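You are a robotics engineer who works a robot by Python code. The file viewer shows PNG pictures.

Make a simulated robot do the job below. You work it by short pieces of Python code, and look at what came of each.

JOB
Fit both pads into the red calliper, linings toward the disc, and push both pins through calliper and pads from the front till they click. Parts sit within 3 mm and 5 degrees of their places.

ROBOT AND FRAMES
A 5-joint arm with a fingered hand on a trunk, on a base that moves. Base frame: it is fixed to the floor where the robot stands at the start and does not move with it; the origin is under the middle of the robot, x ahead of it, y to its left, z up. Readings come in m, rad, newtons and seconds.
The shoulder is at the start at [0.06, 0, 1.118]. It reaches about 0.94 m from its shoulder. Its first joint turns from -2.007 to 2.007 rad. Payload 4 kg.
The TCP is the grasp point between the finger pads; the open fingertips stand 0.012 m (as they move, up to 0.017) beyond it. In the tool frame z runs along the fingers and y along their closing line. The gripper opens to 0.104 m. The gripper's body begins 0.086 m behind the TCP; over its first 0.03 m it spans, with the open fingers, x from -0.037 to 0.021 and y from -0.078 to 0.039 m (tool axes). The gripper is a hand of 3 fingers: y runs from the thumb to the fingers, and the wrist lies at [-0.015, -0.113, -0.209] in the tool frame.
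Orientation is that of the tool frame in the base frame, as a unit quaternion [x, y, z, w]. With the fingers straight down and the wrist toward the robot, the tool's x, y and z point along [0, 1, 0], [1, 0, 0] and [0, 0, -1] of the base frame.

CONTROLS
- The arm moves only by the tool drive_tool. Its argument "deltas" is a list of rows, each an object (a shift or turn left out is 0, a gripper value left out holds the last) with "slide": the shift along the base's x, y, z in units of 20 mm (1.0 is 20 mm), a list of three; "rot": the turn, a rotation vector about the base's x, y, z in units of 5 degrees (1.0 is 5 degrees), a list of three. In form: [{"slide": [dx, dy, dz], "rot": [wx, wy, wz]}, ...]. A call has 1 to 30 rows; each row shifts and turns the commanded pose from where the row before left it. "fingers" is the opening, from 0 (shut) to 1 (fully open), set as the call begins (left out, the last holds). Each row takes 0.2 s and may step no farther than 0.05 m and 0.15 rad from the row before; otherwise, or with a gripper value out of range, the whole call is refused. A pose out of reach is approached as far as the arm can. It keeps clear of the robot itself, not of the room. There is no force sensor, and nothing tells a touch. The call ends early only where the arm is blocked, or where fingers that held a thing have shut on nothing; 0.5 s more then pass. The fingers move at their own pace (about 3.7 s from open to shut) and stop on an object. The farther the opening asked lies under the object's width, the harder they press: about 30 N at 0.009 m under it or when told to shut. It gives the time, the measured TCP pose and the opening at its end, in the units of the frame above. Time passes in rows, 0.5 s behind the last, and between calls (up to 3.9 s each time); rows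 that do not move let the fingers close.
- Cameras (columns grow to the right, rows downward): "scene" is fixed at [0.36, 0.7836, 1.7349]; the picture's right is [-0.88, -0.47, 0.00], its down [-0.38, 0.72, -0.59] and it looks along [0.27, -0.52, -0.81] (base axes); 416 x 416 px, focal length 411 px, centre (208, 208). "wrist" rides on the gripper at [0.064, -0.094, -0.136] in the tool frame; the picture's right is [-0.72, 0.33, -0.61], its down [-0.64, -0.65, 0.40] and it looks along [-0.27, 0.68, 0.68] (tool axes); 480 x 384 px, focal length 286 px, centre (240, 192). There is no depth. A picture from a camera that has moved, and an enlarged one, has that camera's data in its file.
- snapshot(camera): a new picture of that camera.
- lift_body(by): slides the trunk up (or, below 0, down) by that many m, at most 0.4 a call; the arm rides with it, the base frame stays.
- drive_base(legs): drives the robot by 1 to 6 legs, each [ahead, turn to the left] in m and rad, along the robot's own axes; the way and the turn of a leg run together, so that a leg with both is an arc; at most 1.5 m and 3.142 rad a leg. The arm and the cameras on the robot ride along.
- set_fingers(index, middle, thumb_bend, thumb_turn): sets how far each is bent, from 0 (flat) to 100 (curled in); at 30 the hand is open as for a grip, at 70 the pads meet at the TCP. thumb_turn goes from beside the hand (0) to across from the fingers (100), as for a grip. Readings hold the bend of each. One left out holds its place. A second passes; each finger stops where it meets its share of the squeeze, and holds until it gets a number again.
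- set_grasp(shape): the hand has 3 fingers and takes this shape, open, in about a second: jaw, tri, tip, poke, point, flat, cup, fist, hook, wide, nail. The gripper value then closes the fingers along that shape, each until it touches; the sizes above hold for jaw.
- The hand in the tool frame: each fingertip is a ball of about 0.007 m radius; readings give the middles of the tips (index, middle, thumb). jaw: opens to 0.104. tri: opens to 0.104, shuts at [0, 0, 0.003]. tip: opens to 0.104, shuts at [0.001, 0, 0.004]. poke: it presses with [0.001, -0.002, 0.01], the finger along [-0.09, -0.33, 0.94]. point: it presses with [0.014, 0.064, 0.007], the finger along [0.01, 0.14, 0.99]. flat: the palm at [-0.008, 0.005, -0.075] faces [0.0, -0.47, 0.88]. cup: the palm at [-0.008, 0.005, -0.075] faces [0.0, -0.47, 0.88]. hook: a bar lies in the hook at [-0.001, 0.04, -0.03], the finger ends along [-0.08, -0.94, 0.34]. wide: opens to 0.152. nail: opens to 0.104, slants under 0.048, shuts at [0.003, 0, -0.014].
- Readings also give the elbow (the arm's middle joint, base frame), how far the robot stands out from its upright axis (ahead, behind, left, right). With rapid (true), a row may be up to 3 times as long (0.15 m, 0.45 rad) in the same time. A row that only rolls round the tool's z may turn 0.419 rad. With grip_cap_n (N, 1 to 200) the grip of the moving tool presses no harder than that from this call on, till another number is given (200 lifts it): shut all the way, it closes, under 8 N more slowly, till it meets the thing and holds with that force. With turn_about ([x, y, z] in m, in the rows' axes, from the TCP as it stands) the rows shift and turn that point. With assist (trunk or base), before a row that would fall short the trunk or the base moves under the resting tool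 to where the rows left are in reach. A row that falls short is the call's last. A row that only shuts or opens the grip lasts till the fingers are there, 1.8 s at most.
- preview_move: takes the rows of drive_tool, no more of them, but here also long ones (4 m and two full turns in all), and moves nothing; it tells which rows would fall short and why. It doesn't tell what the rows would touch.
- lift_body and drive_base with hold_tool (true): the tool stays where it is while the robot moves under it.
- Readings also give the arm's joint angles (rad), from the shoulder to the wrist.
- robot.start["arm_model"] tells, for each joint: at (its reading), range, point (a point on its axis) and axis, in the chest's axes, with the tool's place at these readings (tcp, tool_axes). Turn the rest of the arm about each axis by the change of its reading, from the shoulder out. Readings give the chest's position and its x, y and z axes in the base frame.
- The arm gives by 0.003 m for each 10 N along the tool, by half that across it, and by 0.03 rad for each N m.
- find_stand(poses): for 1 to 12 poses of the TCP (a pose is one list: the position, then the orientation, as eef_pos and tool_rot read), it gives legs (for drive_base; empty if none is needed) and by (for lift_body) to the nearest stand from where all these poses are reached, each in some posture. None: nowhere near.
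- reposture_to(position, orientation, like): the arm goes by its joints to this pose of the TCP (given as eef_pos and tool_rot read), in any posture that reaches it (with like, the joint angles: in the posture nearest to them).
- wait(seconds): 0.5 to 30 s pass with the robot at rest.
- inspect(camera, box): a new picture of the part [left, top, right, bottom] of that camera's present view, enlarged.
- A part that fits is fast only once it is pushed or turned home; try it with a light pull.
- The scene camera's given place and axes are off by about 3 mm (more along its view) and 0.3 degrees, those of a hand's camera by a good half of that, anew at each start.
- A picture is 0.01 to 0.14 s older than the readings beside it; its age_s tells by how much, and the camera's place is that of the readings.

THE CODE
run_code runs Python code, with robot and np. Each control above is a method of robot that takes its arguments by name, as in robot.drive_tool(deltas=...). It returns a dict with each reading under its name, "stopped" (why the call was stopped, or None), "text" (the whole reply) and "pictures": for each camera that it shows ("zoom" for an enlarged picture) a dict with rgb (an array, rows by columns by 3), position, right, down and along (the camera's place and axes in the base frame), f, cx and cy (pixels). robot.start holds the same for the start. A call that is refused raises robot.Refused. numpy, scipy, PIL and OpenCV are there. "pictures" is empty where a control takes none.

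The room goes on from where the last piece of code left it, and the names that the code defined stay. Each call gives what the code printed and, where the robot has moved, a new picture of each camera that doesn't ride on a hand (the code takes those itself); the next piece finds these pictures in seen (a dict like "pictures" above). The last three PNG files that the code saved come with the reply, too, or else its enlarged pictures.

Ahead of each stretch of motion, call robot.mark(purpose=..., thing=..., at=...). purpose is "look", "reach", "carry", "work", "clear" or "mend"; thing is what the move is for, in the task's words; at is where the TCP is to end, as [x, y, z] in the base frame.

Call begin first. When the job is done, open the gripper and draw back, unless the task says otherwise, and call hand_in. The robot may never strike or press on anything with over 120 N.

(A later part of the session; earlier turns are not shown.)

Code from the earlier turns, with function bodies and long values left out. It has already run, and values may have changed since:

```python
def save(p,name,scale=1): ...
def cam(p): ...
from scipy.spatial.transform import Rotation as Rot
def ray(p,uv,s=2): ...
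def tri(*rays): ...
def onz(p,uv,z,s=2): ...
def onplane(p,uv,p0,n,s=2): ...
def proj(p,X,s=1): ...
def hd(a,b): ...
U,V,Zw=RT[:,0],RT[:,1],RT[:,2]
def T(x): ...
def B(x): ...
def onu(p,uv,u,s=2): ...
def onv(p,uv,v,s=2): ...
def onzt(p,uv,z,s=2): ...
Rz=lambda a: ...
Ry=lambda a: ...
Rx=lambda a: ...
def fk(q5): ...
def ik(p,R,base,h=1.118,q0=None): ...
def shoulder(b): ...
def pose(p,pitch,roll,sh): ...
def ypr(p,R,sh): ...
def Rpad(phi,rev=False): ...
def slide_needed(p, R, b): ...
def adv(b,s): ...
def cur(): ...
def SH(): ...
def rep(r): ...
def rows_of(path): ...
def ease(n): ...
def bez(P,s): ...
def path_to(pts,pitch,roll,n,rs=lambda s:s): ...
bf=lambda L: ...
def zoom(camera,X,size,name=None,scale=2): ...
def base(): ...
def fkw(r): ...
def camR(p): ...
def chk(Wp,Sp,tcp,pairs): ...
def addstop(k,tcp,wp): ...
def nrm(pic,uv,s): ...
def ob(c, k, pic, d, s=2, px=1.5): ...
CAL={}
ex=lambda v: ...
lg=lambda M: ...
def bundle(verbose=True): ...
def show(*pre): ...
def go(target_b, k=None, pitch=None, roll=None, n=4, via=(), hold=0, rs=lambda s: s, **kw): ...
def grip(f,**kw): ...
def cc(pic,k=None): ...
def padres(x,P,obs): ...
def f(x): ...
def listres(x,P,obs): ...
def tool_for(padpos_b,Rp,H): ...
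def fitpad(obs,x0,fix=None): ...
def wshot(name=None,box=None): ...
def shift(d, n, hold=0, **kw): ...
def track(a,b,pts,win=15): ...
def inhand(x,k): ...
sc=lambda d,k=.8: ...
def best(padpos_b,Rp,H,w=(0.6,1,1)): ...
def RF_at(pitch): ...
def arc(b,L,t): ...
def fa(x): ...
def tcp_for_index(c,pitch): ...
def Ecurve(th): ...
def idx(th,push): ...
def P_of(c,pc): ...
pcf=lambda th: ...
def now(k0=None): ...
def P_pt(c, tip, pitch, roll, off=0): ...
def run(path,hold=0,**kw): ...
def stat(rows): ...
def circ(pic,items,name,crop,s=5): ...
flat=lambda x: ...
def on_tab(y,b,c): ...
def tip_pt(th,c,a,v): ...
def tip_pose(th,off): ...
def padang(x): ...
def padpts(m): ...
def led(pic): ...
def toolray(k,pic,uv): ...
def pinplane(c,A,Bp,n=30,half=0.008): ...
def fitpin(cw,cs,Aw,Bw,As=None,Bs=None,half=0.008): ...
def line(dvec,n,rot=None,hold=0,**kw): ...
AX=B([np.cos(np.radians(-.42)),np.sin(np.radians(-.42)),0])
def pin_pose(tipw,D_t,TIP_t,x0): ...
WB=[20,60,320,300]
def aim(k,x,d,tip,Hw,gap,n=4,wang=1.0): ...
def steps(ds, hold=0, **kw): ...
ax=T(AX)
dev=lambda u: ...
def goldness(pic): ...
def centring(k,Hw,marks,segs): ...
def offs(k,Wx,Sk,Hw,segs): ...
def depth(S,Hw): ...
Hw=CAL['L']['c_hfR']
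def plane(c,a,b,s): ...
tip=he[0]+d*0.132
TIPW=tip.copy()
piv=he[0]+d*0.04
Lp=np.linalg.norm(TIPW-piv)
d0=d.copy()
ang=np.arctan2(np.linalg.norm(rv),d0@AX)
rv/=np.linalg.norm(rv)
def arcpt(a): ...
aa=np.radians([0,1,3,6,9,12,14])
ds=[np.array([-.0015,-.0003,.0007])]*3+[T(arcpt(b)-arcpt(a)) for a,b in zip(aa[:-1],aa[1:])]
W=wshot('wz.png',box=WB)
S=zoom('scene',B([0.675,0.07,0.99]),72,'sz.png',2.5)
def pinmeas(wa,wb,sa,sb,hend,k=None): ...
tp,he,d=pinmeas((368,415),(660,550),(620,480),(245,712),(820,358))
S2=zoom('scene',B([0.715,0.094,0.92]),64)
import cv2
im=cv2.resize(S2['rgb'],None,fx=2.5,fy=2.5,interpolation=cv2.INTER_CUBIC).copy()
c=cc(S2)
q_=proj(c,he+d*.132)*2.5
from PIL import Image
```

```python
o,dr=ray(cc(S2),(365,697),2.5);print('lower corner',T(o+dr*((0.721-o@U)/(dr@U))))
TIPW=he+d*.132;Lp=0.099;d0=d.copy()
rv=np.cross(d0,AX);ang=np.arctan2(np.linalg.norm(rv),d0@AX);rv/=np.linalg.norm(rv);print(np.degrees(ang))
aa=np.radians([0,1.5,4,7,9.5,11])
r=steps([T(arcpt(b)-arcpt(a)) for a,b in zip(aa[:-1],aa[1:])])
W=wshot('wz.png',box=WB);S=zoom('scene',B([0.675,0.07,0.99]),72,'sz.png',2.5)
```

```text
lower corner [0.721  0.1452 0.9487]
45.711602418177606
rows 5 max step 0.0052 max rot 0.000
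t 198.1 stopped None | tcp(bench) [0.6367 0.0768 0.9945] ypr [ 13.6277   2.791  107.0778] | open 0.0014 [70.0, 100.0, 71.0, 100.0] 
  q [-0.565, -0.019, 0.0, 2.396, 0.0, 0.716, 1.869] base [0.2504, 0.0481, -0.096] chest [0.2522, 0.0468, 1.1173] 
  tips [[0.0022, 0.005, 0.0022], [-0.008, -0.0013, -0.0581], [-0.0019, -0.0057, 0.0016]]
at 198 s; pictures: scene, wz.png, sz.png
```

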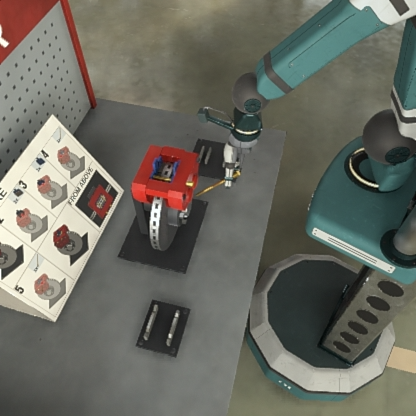

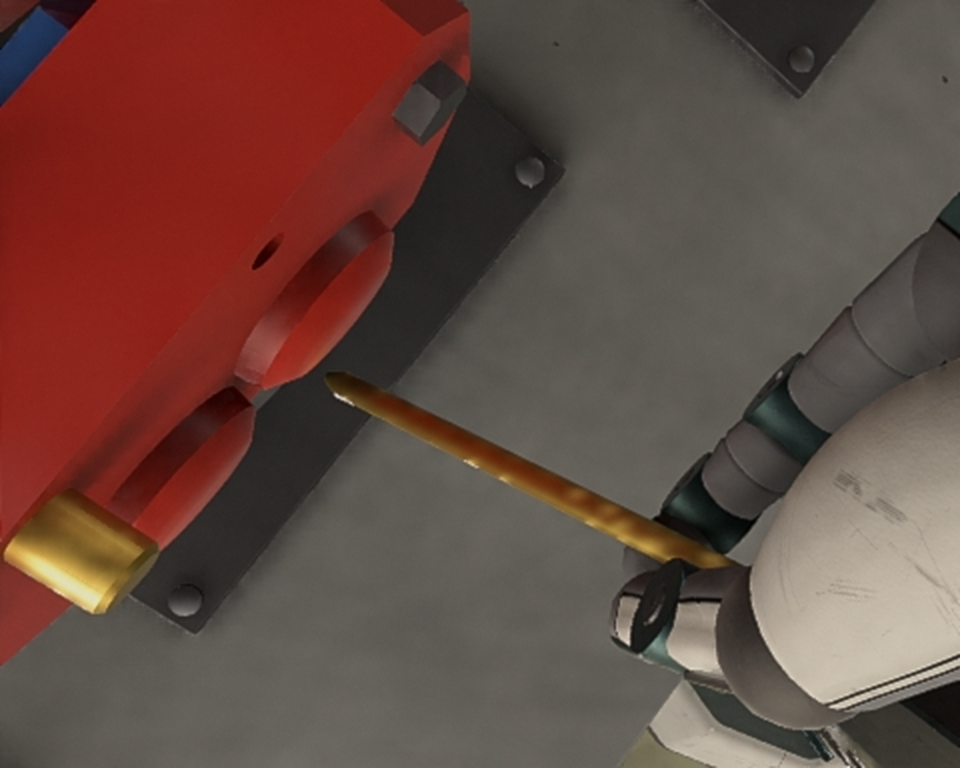

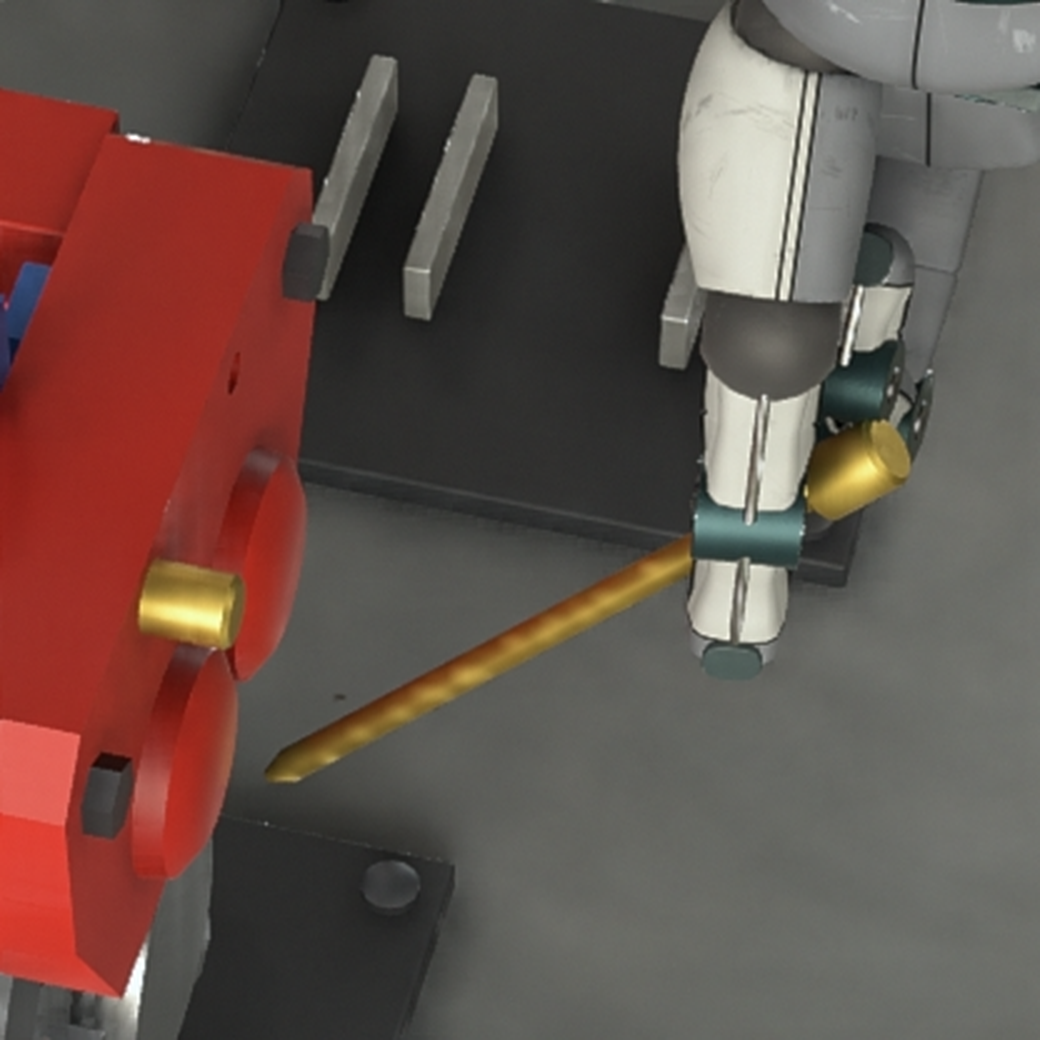

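```python
addstop(58,W['tcp'],W);ob('w',58,W,{'c_hfR':(268,251),'c_plbR':(530,171)},px=1.5);bundle()
tp,he,d=pinmeas((345,388),(680,553),(690,552),(290,766),(886,451),k=58)
tip,e2=tri(ray(cc(W,58),(327,379)),ray(cc(S),(268,776),2.5))[:2];print('tip',T(tip),e2,np.linalg.norm(tip-he))
tp=CAL['P'][58];print(T(tp[0]),T(CAL['P'][57][0]))
cmd=ax*.061+np.array([0,.0008,0])+sum(ds)+T(arcpt(aa[-1])-arcpt(0));print('commanded',cmd,'got',T(tp[0]-CAL['P'][57][0]))
Wf=zoom('wrist',tp[0],64,'wt.png')
```

```text
cost 143.03186070102947 scene [ 0.0004 -0.0039 -0.0021] [-0.0004 -0.0714 -0.2001] mount [-0.0041 -0.0011  0.0018] [ 0.146   0.068  -0.0503]
dir [ 0.7307  0.1692 -0.6614] head end [0.6158 0.0654 1.024 ] [0.0003 0.0003] tip [0.7123 0.0877 0.9366] tool dir [0.6876 0.2576 0.6789]
0 [-0.0188 -0.0083 -0.0319]
0.014 [-0.0092 -0.0047 -0.0224]
0.02 [-0.0051 -0.0032 -0.0183]
0.025 [-0.0017 -0.0019 -0.0149]
0.03 [ 0.0018 -0.0006 -0.0115]
0.04 [ 0.0087  0.002  -0.0048]
tip [0.7126 0.0875 0.9371] [0. 0.] 0.13186572646008696
[0.6366 0.0774 0.9945] [0.6097 0.0705 1.0182]
commanded [ 0.0269  0.0072 -0.0256] got [ 0.0269  0.0069 -0.0237]
at 198 s; pictures: wt.png
```

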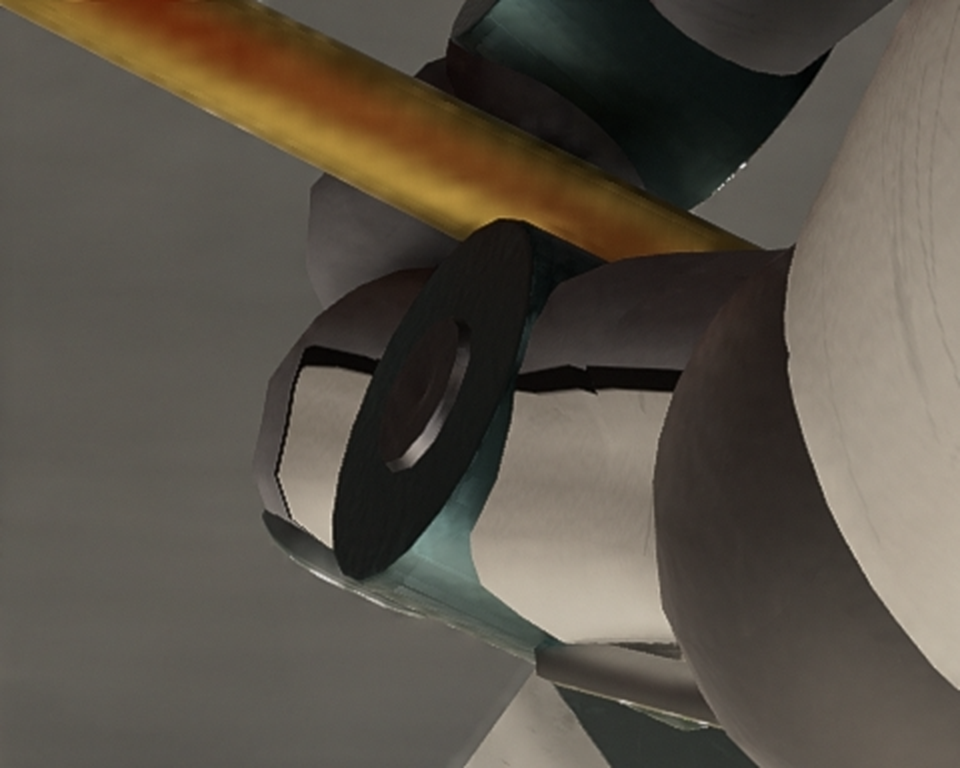

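```python
print({k:np.round(T(v),4) for k,v in CAL['L'].items() if not k.startswith('c_')})
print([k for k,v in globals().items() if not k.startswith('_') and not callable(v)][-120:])
S=zoom('scene',B([0.72,0.38,0.78]),64,'sz.png',2.5)
```

```text
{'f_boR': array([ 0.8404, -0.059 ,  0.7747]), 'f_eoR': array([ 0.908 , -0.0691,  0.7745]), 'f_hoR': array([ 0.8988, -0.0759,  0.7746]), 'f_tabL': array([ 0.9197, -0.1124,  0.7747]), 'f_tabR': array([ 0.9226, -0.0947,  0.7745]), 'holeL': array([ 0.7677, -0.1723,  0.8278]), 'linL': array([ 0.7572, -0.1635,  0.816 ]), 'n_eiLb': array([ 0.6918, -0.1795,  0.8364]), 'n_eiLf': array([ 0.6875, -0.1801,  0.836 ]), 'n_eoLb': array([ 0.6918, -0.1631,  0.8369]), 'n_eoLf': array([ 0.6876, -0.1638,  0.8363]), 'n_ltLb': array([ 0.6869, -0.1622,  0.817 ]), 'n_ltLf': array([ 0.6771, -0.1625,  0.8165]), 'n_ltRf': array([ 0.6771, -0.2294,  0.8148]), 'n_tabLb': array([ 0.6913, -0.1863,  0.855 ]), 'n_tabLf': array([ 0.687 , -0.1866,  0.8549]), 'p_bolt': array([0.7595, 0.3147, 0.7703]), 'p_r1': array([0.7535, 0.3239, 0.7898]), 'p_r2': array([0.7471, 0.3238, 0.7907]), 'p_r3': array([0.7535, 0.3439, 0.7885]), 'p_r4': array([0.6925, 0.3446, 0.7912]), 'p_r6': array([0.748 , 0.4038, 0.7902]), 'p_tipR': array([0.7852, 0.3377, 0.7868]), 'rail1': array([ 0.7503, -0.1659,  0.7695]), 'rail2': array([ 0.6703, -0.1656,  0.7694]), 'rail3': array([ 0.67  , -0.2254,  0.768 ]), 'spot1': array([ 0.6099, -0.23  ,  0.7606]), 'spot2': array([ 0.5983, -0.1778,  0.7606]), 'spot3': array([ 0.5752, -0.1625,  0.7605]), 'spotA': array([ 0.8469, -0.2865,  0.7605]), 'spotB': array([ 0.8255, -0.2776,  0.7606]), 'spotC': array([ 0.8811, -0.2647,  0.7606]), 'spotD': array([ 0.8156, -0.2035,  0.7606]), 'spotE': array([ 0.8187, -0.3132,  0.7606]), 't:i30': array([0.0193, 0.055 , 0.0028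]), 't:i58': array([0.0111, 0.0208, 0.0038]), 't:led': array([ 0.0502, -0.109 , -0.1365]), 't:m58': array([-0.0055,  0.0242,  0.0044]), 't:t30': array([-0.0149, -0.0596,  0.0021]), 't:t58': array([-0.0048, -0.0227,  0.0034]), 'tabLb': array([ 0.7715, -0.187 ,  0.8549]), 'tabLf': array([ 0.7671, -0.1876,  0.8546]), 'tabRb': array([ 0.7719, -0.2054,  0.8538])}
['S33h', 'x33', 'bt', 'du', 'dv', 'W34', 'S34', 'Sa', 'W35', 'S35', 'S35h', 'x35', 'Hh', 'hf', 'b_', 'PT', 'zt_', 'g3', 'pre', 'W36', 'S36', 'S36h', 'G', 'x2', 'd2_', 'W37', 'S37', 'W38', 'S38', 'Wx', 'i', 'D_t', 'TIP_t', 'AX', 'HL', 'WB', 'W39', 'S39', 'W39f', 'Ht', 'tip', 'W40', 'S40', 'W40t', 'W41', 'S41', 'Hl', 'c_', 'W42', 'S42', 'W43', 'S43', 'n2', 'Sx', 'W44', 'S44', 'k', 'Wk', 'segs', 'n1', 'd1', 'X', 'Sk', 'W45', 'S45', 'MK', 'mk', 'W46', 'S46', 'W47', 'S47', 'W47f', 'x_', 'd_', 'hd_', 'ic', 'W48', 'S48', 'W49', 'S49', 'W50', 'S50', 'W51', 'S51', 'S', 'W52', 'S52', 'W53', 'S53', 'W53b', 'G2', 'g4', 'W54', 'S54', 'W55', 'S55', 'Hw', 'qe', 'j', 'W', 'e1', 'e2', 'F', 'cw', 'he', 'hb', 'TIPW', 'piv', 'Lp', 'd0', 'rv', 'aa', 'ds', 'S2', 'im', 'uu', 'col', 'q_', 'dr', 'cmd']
at 198 s; pictures: sz.png
```

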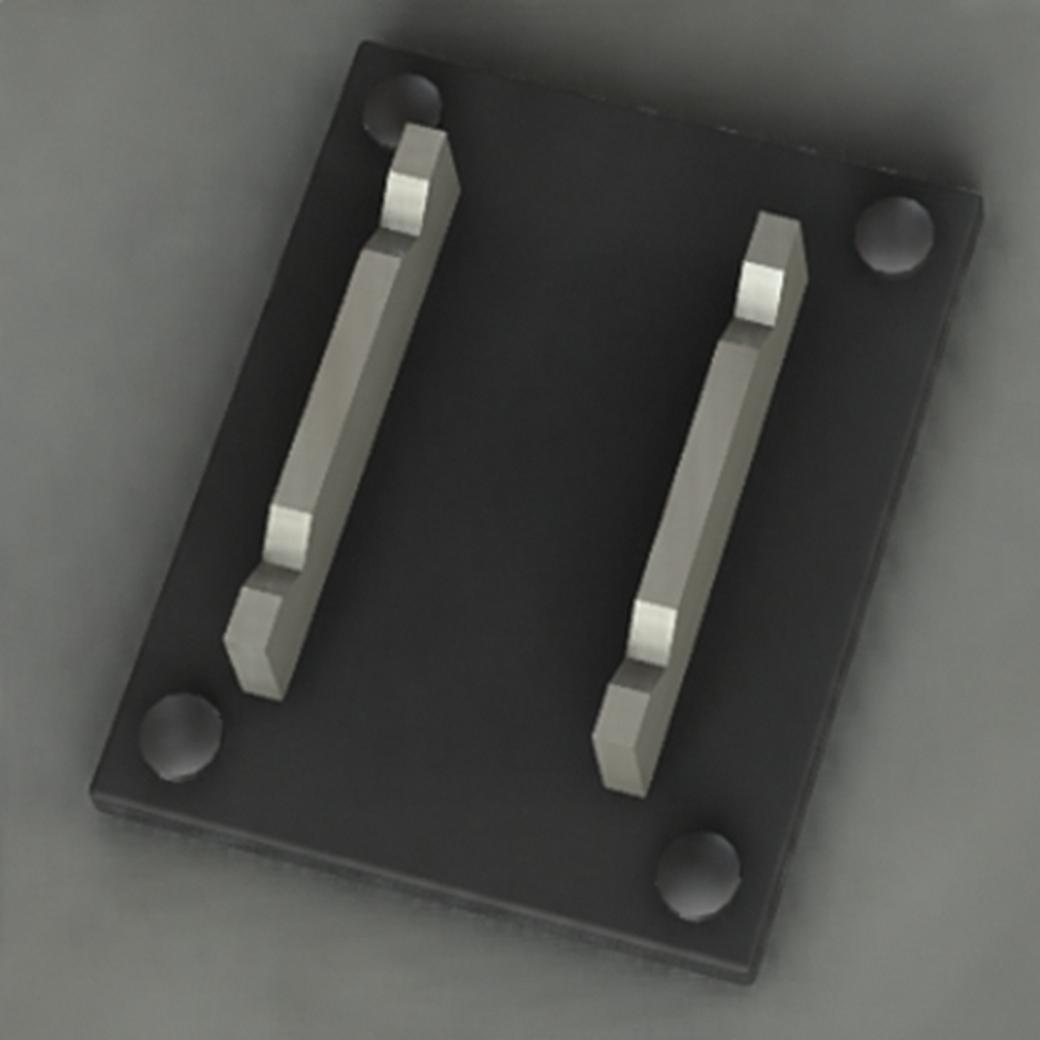

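```python
def atz(c,uv,z,s=2.5):
    o,dr=ray(c,uv,s);return o+dr*((z-o[2])/dr[2])
cs=cc(S)
NF=(atz(cs,(410,175),.790)+atz(cs,(382,253),.790))/2;NN=(atz(cs,(762,265),.790)+atz(cs,(737,343),.790))/2
NF[2]=NN[2]=0.7875
print(T(NF),T(NN),T(atz(cs,(410,175),.790)),T(atz(cs,(382,253),.790)))
HE_t=tp[1].T@(he-tp[0]);D_t=tp[1].T@d
C_t=HE_t+D_t*0.108
ro=np.radians(139)
for _ in range(4):
    q,Rq=P_pt(T(NF)+[0,0,.014],C_t,0.0,ro);y_,_,_=ypr(q,Rq,SH());ro=y_+np.radians(93.4)
print(T(q),np.degrees(ro),T(Rq@D_t),ik(q,Rq,base()))
path=path_to([B([0.612,0.13,0.99]),B([0.625,0.30,0.93]),q+np.array([0,0,.03]),q],0.0,ro,22)
for p_,R_ in path[::2]:print(T(p_),T(p_+R_@(HE_t+D_t*.132)))
robot.mark(purpose='mend',thing='second pin',at=[float(v) for v in q])
r=run(path)
W=wshot('wz.png',box=WB);S=zoom('scene',B([0.72,0.34,0.82]),72,'sz.png',2.5)
```

```text
[0.7505 0.3378 0.7875] [0.6959 0.3381 0.7875] [0.7504 0.3315 0.79  ] [0.7506 0.344  0.79  ]
[0.6946 0.3452 0.8463] 150.98990413699485 [ 0.7166 -0.0043 -0.6975] (array([-1.0987,  0.74  ,  1.7606,  0.6413,  2.635 ]), np.float64(9.713270288035011e-06))
[0.6367 0.0768 0.9945] [0.7124 0.0869 0.9366]
[0.6347 0.0818 0.9939] [0.7103 0.092  0.936 ]
[0.6298 0.1003 0.9905] [0.7051 0.1113 0.9323]
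[0.6264 0.1393 0.9798] [0.7009 0.1527 0.9211]
[0.6291 0.1878 0.9625] [0.7029 0.2032 0.9033]
[0.638  0.2356 0.9416] [0.7114 0.251  0.8819]
[0.6514 0.2777 0.9189] [0.7248 0.2908 0.8588]
[0.667  0.3106 0.8962] [0.7407 0.3195 0.8357]
[0.6819 0.3326 0.875 ] [0.7558 0.3358 0.814 ]
[0.6917 0.3429 0.8579] [0.7653 0.3402 0.7966]
[0.6944 0.345  0.849 ] [0.7676 0.3387 0.7875]
[0.6946 0.3452 0.8463] [0.7677 0.3376 0.7848]
rows 22 max step 0.0266 max rot 0.042
t 202.8 stopped None | tcp(bench) [0.6944 0.3463 0.8459] ypr [ 44.3138  -0.1561 150.7816] | open 0.0 [70.0, 100.0, 71.0, 100.0] 
  q [-1.1, 0.742, 0.0, 1.761, 0.0, 0.642, 2.634] base [0.2504, 0.0481, -0.096] chest [0.2521, 0.0469, 1.1173] 
  tips [[0.0011, 0.0049, 0.0037], [-0.008, -0.0013, -0.0581], [-0.0019, -0.0057, 0.0016]]
at 203 s; pictures: scene, wz.png, sz.png
```

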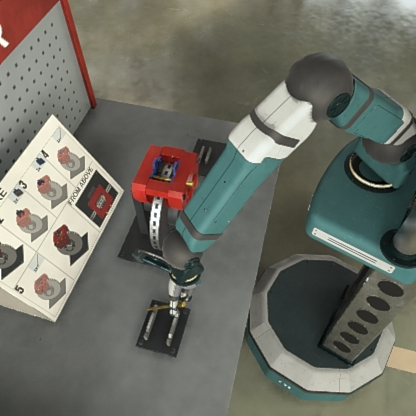

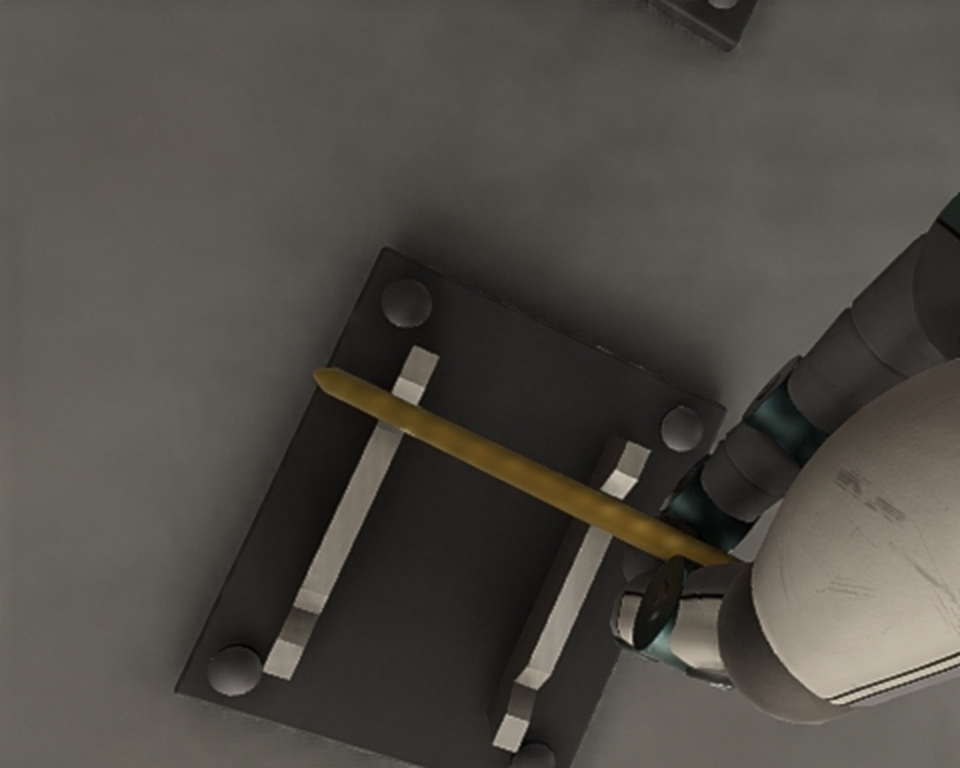

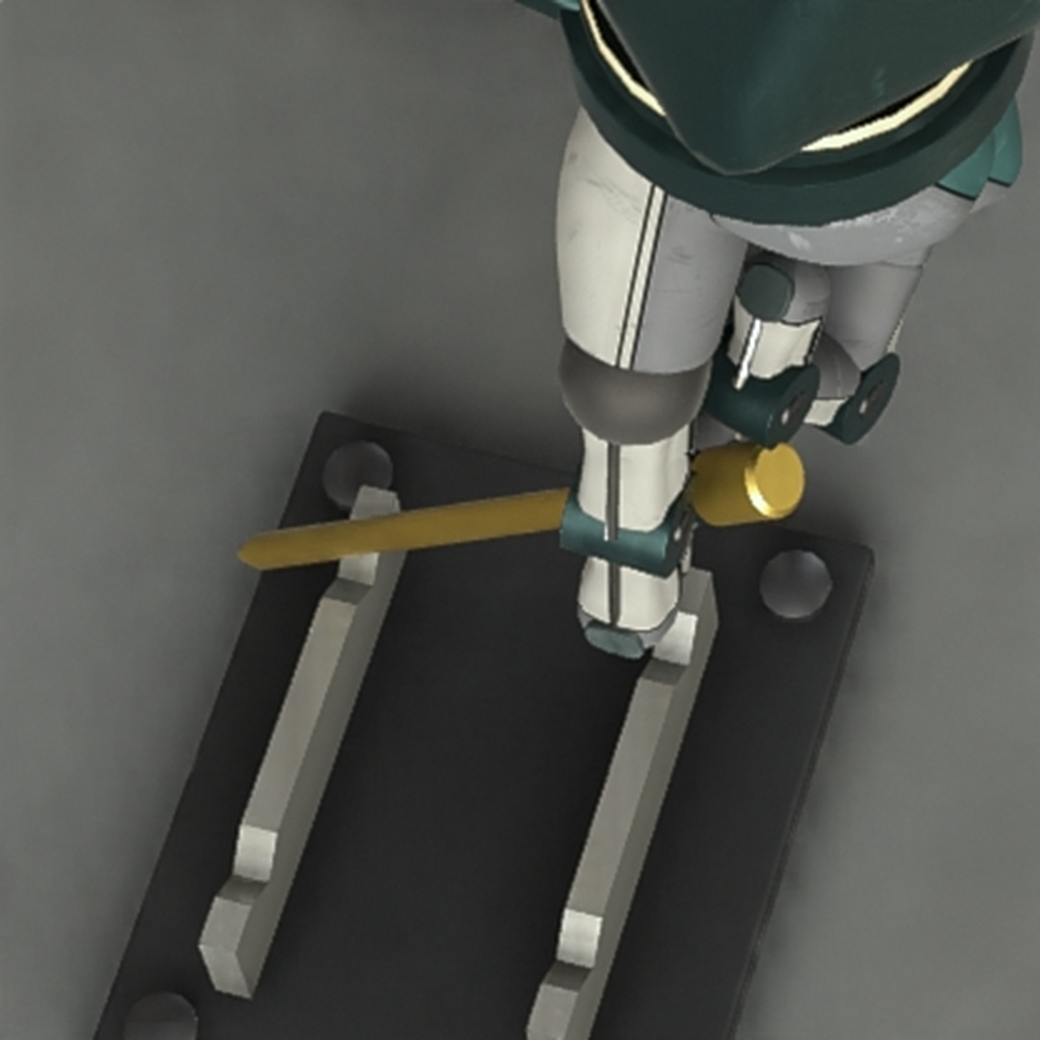

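```python
addstop(59,W['tcp'],W);ob('w',59,W,{'p_bolt':(406,302),'p_r1':(417,345),'p_r2':(440,356)},px=1.5);bundle()
tp,he,d=pinmeas((335,382),(680,550),(565,509),(262,552),(779,480),k=59)
cw=cc(W,59);cs=cc(S)
tip,e2=tri(ray(cw,(314,373)),ray(cs,(239,554),2.5))[:2];print('tip',T(tip),e2,np.linalg.norm(tip-he))
tp=CAL['P'][59];print(T(tp[0]))
for n_,a,b in (('far L notch, right edge',(314,593),(260,829)),('far L notch bottom',(306,611),(251,877)),('far L notch left edge',(290,642),(232,898)),
               ('near L notch right edge',(536,671),(583,912)),('near L bottom',(524,687),(578,962)),('near L left edge',(518,717),(564,987)),('near R right edge',(626,477),(680,616))):
    X,e=tri(ray(cw,a),ray(cs,b,2.5))[:2];print(n_,T(X),e)
print('pin over far rail',T(he+d*((0.7505-T(he)[0])/T(d)[0])))
```

```text
cost 145.93975639379084 scene [ 0.0004 -0.0039 -0.002 ] [ 0.0007 -0.073  -0.201 ] mount [-0.0041 -0.0011  0.0018] [ 0.1444  0.0677 -0.0512]
dir [ 0.7352 -0.0035 -0.6778] head end [0.6719 0.3392 0.8754] [0.0001 0.0001] tip [0.769  0.3388 0.7859] tool dir [0.7069 0.2421 0.6646]
0 [-0.0195 -0.0069 -0.032 ]
0.014 [-0.0096 -0.0035 -0.0227]
0.02 [-0.0053 -0.002  -0.0187]
0.025 [-0.0018 -0.0008 -0.0154]
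0.03 [ 0.0017  0.0004 -0.012 ]
0.04 [ 0.0088  0.0028 -0.0054]
tip [0.7707 0.3388 0.7853] [0.0001 0.0001] 0.13360813150845585
[0.6945 0.3467 0.8456]
far L notch, right edge [0.7507 0.384  0.7904] [0.0002 0.0002]
far L notch bottom [0.7508 0.3901 0.7846] [0.0001 0.0001]
far L notch left edge [0.7511 0.3959 0.7908] [0.0001 0.0001]
near L notch right edge [0.6962 0.3843 0.7903] [0.0004 0.0004]
near L bottom [0.6958 0.3905 0.7843] [0.0006 0.0006]
near L left edge [0.6956 0.3963 0.7897] [0.0003 0.0003]
near R right edge [0.6953 0.3327 0.7898] [0.0001 0.0001]
pin over far rail [0.7505 0.3389 0.8029]
at 203 s; pictures: none, as the robot has not moved
```

```python
p0,R0_=cur();sh=SH();y0,pi0,ro0=ypr(p0,R0_,sh);Rn=pose(tp[0],pi0,ro0,sh)
piv=he+d*0.028;PV=Rn.T@(piv-tp[0]);a0=T(piv);print(a0,PV)
zz=[a0[2],.854,.850,.846,.841,.835,.828,.821,.814,.807,.801,.797,.7945]
uu=[a0[0],a0[0]-.0003,a0[0]-.001,a0[0]-.002,.688,.685,.6825,.681,.6805,.6805,.6805,.6805,.6805]
path=[]
for i,(z_,u_) in enumerate(zip(zz,uu)):
    f=np.clip((.846-z_)/(.846-.7945),0,1)
    path.append(P_pt(np.array([u_,a0[1]+(0.3385-a0[1])*min(1,i/2),z_]),PV,pi0,ro0-np.radians(10.5)*f))
print(T(path[-1][0]))
robot.mark(purpose='mend',thing='second pin',at=[float(v) for v in path[-1][0]])
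r=run(path)
W=wshot('wz.png',box=WB);S=zoom('scene',B([0.72,0.34,0.80]),72,'sz.png',2.5)
```

```text
[0.6925 0.3391 0.8564] [ 0.0003 -0.0002 -0.0133]
[0.681  0.3463 0.7838]
rows 12 max step 0.0075 max rot 0.027
t 205.6 stopped None | tcp(bench) [0.6796 0.3454 0.7839] ypr [ 44.7333   0.0374 140.7544] | open 0.0 [70.0, 100.0, 70.0, 100.0] 
  q [-1.103, 0.864, 0.0, 1.765, 0.0, 0.513, 2.45] base [0.2504, 0.0481, -0.096] chest [0.2522, 0.0469, 1.1173] 
  tips [[0.0023, 0.0053, 0.0032], [-0.0079, -0.0017, -0.0588], [-0.0019, -0.0057, 0.0016]]
at 206 s; pictures: scene, wz.png, sz.png
```

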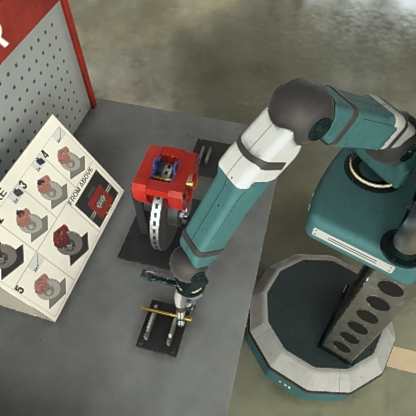

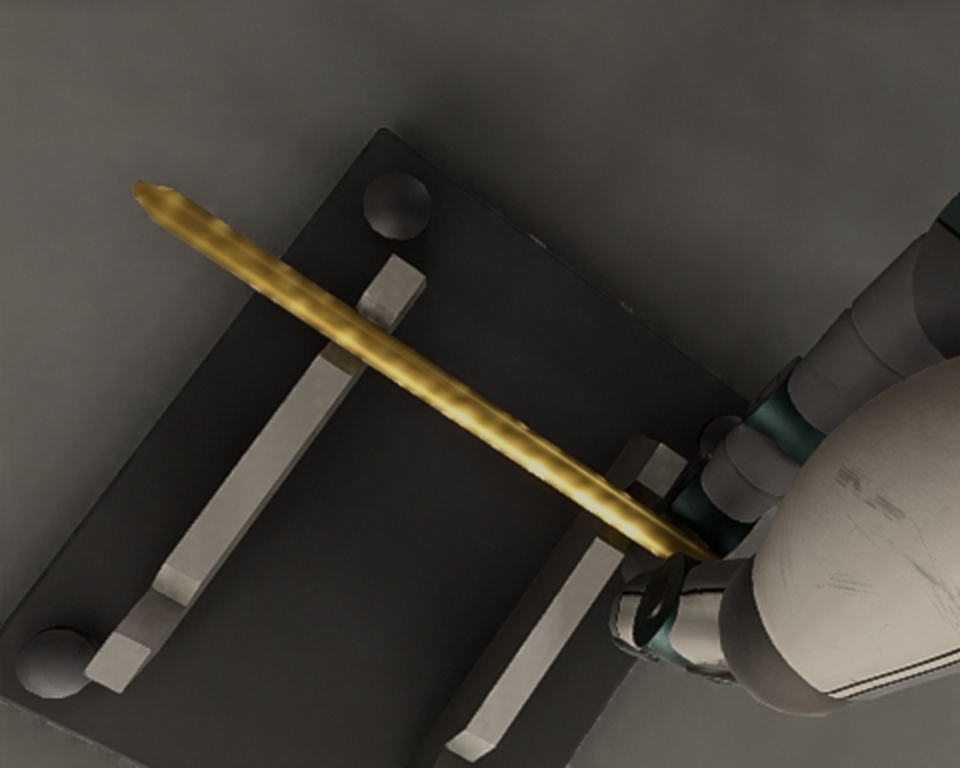

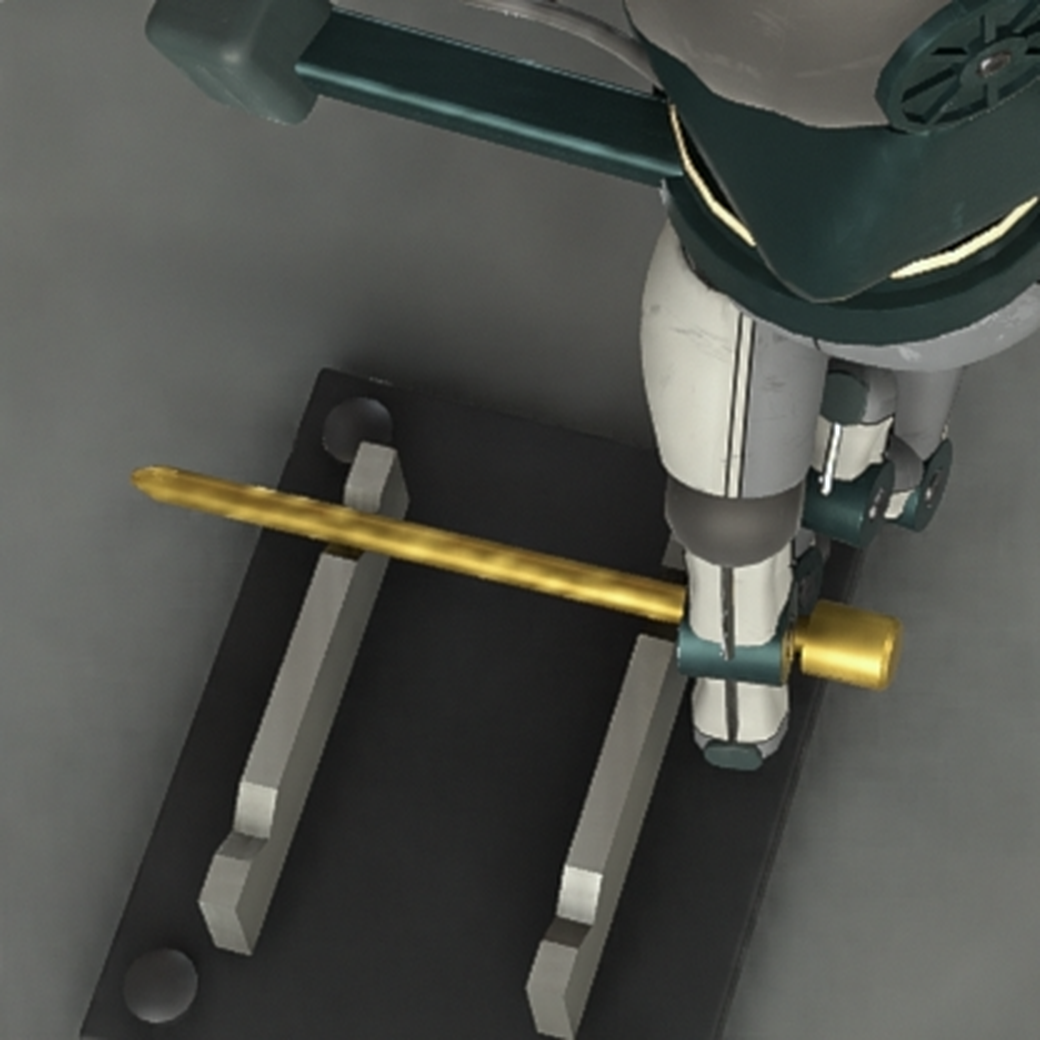

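```python
addstop(60,W['tcp'],W);ob('w',60,W,{'p_bolt':(397,205),'p_r1':(394,254),'p_r2':(427,277)},px=1.5);bundle()
tp,he,d=pinmeas((170,208),(660,540),(680,604),(170,484),(888,652),k=60)
tp=CAL['P'][60];print(T(tp[0]),'pin at near rail',T(he+d*((0.696-T(he)[0])/T(d)[0])))
p0,R0_=cur();sh=SH();y0,pi0,ro0=ypr(p0,R0_,sh);a0=T(tp[0])
pts=[a0,a0+[0,-.0005,.0005],a0+[0,-.002,.002],[.680,.3405,.789],[.680,.337,.795],[.6805,.335,.804],[.683,.335,.812],[.690,.335,.8155],[.700,.335,.8155],[.708,.335,.813],[.711,.335,.806],[.7115,.3355,.798],[.7115,.3365,.792],[.7115,.3371,.7896]]
path=[]
for i,a in enumerate(pts):
    p_=B(np.array(a));hd=ro0-y0-np.radians(2.5)*np.clip((i-3)/7,0,1);ro=ro0
    for _ in range(4): ro=ypr(p_,pose(p_,pi0,ro,sh),sh)[0]+hd
    path.append((p_,pose(p_,pi0,ro,sh)))
robot.mark(purpose='mend',thing='second pin',at=[float(v) for v in path[-1][0]])
r=run(path,fingers=0.18)
W=wshot('wz.png',box=WB);S=zoom('scene',B([0.72,0.34,0.80]),72,'sz.png',2.5)
```

```text
cost 149.7633530822199 scene [ 0.0004 -0.0039 -0.0021] [-0.003  -0.068  -0.1956] mount [-0.004  -0.0011  0.0018] [ 0.1466  0.0644 -0.0507]
dir [ 0.9978 -0.0115 -0.0646] head end [0.6575 0.339  0.7946] [0.0001 0.0001] tip [0.7892 0.3375 0.7861] tool dir [ 0.9934 -0.0342  0.1097]
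0 [-0.0222  0.0006 -0.0139]
0.014 [-0.0083  0.0001 -0.0123]
0.02 [-0.0023 -0.0001 -0.0117]
0.025 [ 0.0026 -0.0002 -0.0111]
0.03 [ 0.0076 -0.0004 -0.0106]
0.04 [ 0.0175 -0.0008 -0.0095]
[0.6811 0.3454 0.784 ] pin at near rail [0.696  0.3386 0.7922]
rows 13 max step 0.0100 max rot 0.006
t 209.5 stopped None | tcp(bench) [0.7115 0.3363 0.79  ] ypr [ 41.141   -0.0014 134.6628] | open 0.0196 [62.0, 93.0, 63.0, 100.0] 
  q [-1.045, 0.881, 0.0, 1.698, 0.0, 0.56, 2.353] base [0.2504, 0.0481, -0.096] chest [0.2521, 0.0469, 1.1173] 
  tips [[0.0003, 0.0172, 0.0036], [-0.009, -0.0031, -0.0473], [0.0007, -0.0174, 0.0029]]
at 209 s; pictures: scene, wz.png, sz.png
```

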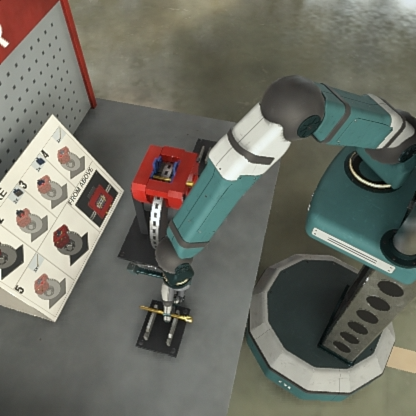

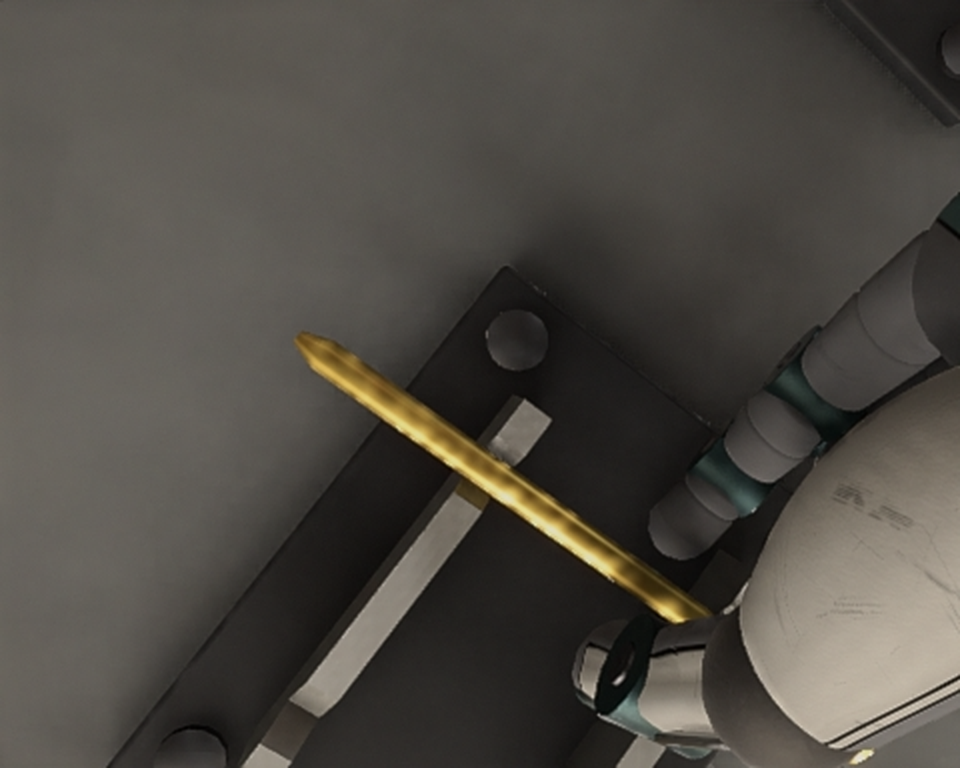

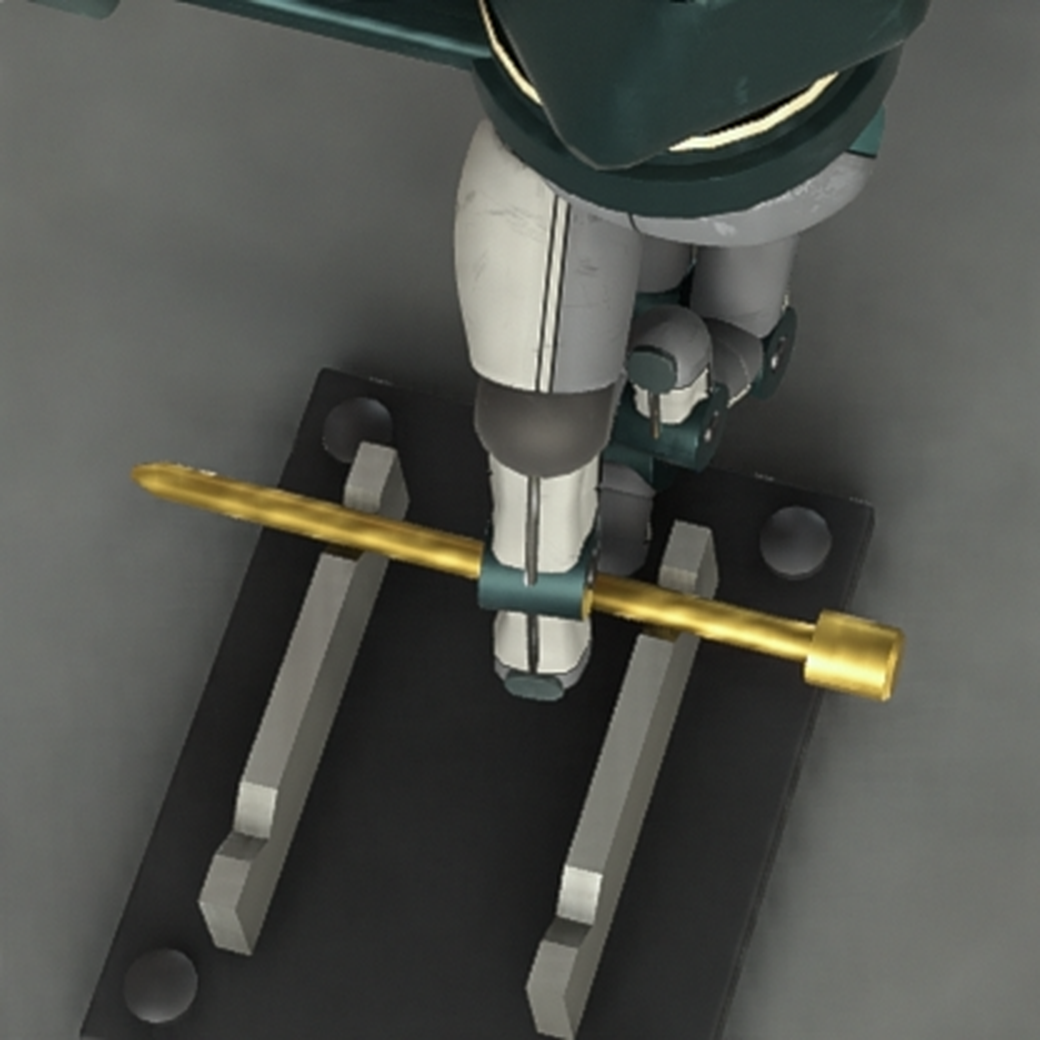

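```python
addstop(61,W['tcp'],W);ob('w',61,W,{'p_bolt':(517,339),'p_r1':(524,398),'p_r2':(552,421)},px=1.5);bundle()
tp=CAL['P'][61];print(T(tp[0]))
x,d=fitpin(cc(W,61),cc(S),[0.732,0.338,0.7887],[0.778,0.338,0.7887],half=.007)
xx=x+d*((tp[0]-x)@d);print('pin at pinch',T(xx),'tool',tp[1].T@(xx-tp[0]),'dir',tp[1].T@d)
tip,e2=tri(ray(cc(W,61),(296,337)),ray(cc(S),(134,475),2.5))[:2];print('tip',T(tip),e2)
```

```text
cost 151.00729012283938 scene [ 0.0004 -0.0039 -0.002 ] [-0.0029 -0.0684 -0.1959] mount [-0.004  -0.0011  0.0018] [ 0.1481  0.0629 -0.0516]
[0.7117 0.3363 0.79  ]
  pts 22 width 0.0071 rms px 0.15
  pts 20 width 0.0070 rms px 0.55
pin at [0.755  0.3382 0.7881] yaw -0.42 pitch up 0.36
pin at pinch [0.7117 0.3385 0.7878] tool [-0.0001 -0.0005  0.0031] dir [ 0.9985 -0.0484  0.027 ]
tip [0.7892 0.3381 0.7876] [0.0001 0.0001]
at 209 s; pictures: none, as the robot has not moved
```

```python
robot.mark(purpose='reach',thing='second pin',at=[float(v) for v in tp[0]+B([0,.0007,-.001])])
r=steps([[0,.0007,-.001]],hold=5,fingers=0,grip_cap_n=12)
robot.mark(purpose='carry',thing='second pin',at=[float(v) for v in Hw-AX*0.085])
r=steps([[0,0,.002],[0,0,.004],[0,0,.004],[0,0,.002]])
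W=wshot('wz.png',box=WB);S=zoom('scene',B([0.72,0.34,0.80]),72,'sz.png',2.5)
tp=now()
x,d=fitpin(cc(W,tp),cc(S),[0.732,0.338,0.80],[0.776,0.338,0.80],half=.012)
xx=x+d*((tp[0]-x)@d);print('pin at pinch',T(xx),'tool',tp[1].T@(xx-tp[0]),'dir',tp[1].T@d)
```

```text
rows 6 max step 0.0012 max rot 0.000
t 211.2 stopped None | tcp(bench) [0.7106 0.3367 0.7873] ypr [ 41.2462  -0.0012 134.768 ] | open 0.0 [67.0, 94.0, 70.0, 100.0] 
  q [-1.047, 0.885, 0.0, 1.698, 0.0, 0.559, 2.354] base [0.2504, 0.0481, -0.096] chest [0.2522, 0.0469, 1.1173] 
  tips [[0.0024, 0.006, 0.0045], [-0.0095, -0.0037, -0.047], [-0.0005, -0.0075, 0.0032]]
rows 4 max step 0.0040 max rot 0.000
t 212.5 stopped None | tcp(bench) [0.7122 0.337  0.8009] ypr [ 41.1567  -0.0014 134.6785] | open 0.0 [71.0, 100.0, 70.0, 100.0] 
  q [-1.047, 0.857, 0.0, 1.703, 0.0, 0.579, 2.354] base [0.2504, 0.0481, -0.096] chest [0.2522, 0.0469, 1.1173] 
  tips [[0.0025, 0.0, 0.0027], [-0.0088, -0.0031, -0.0579], [-0.0044, -0.0053, 0.0026]]
  pts 6 width 0.0083 rms px 0.05
  pts 29 width 0.0071 rms px 0.24
pin at [0.754  0.3451 0.8322] yaw 16.40 pitch up 25.93
pin at pinch [0.7096 0.3321 0.8096] tool [-0.0022 -0.0003 -0.0101] dir [ 0.8448 -0.5089 -0.165 ]
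at 212 s; pictures: scene, wz.png, sz.png
```

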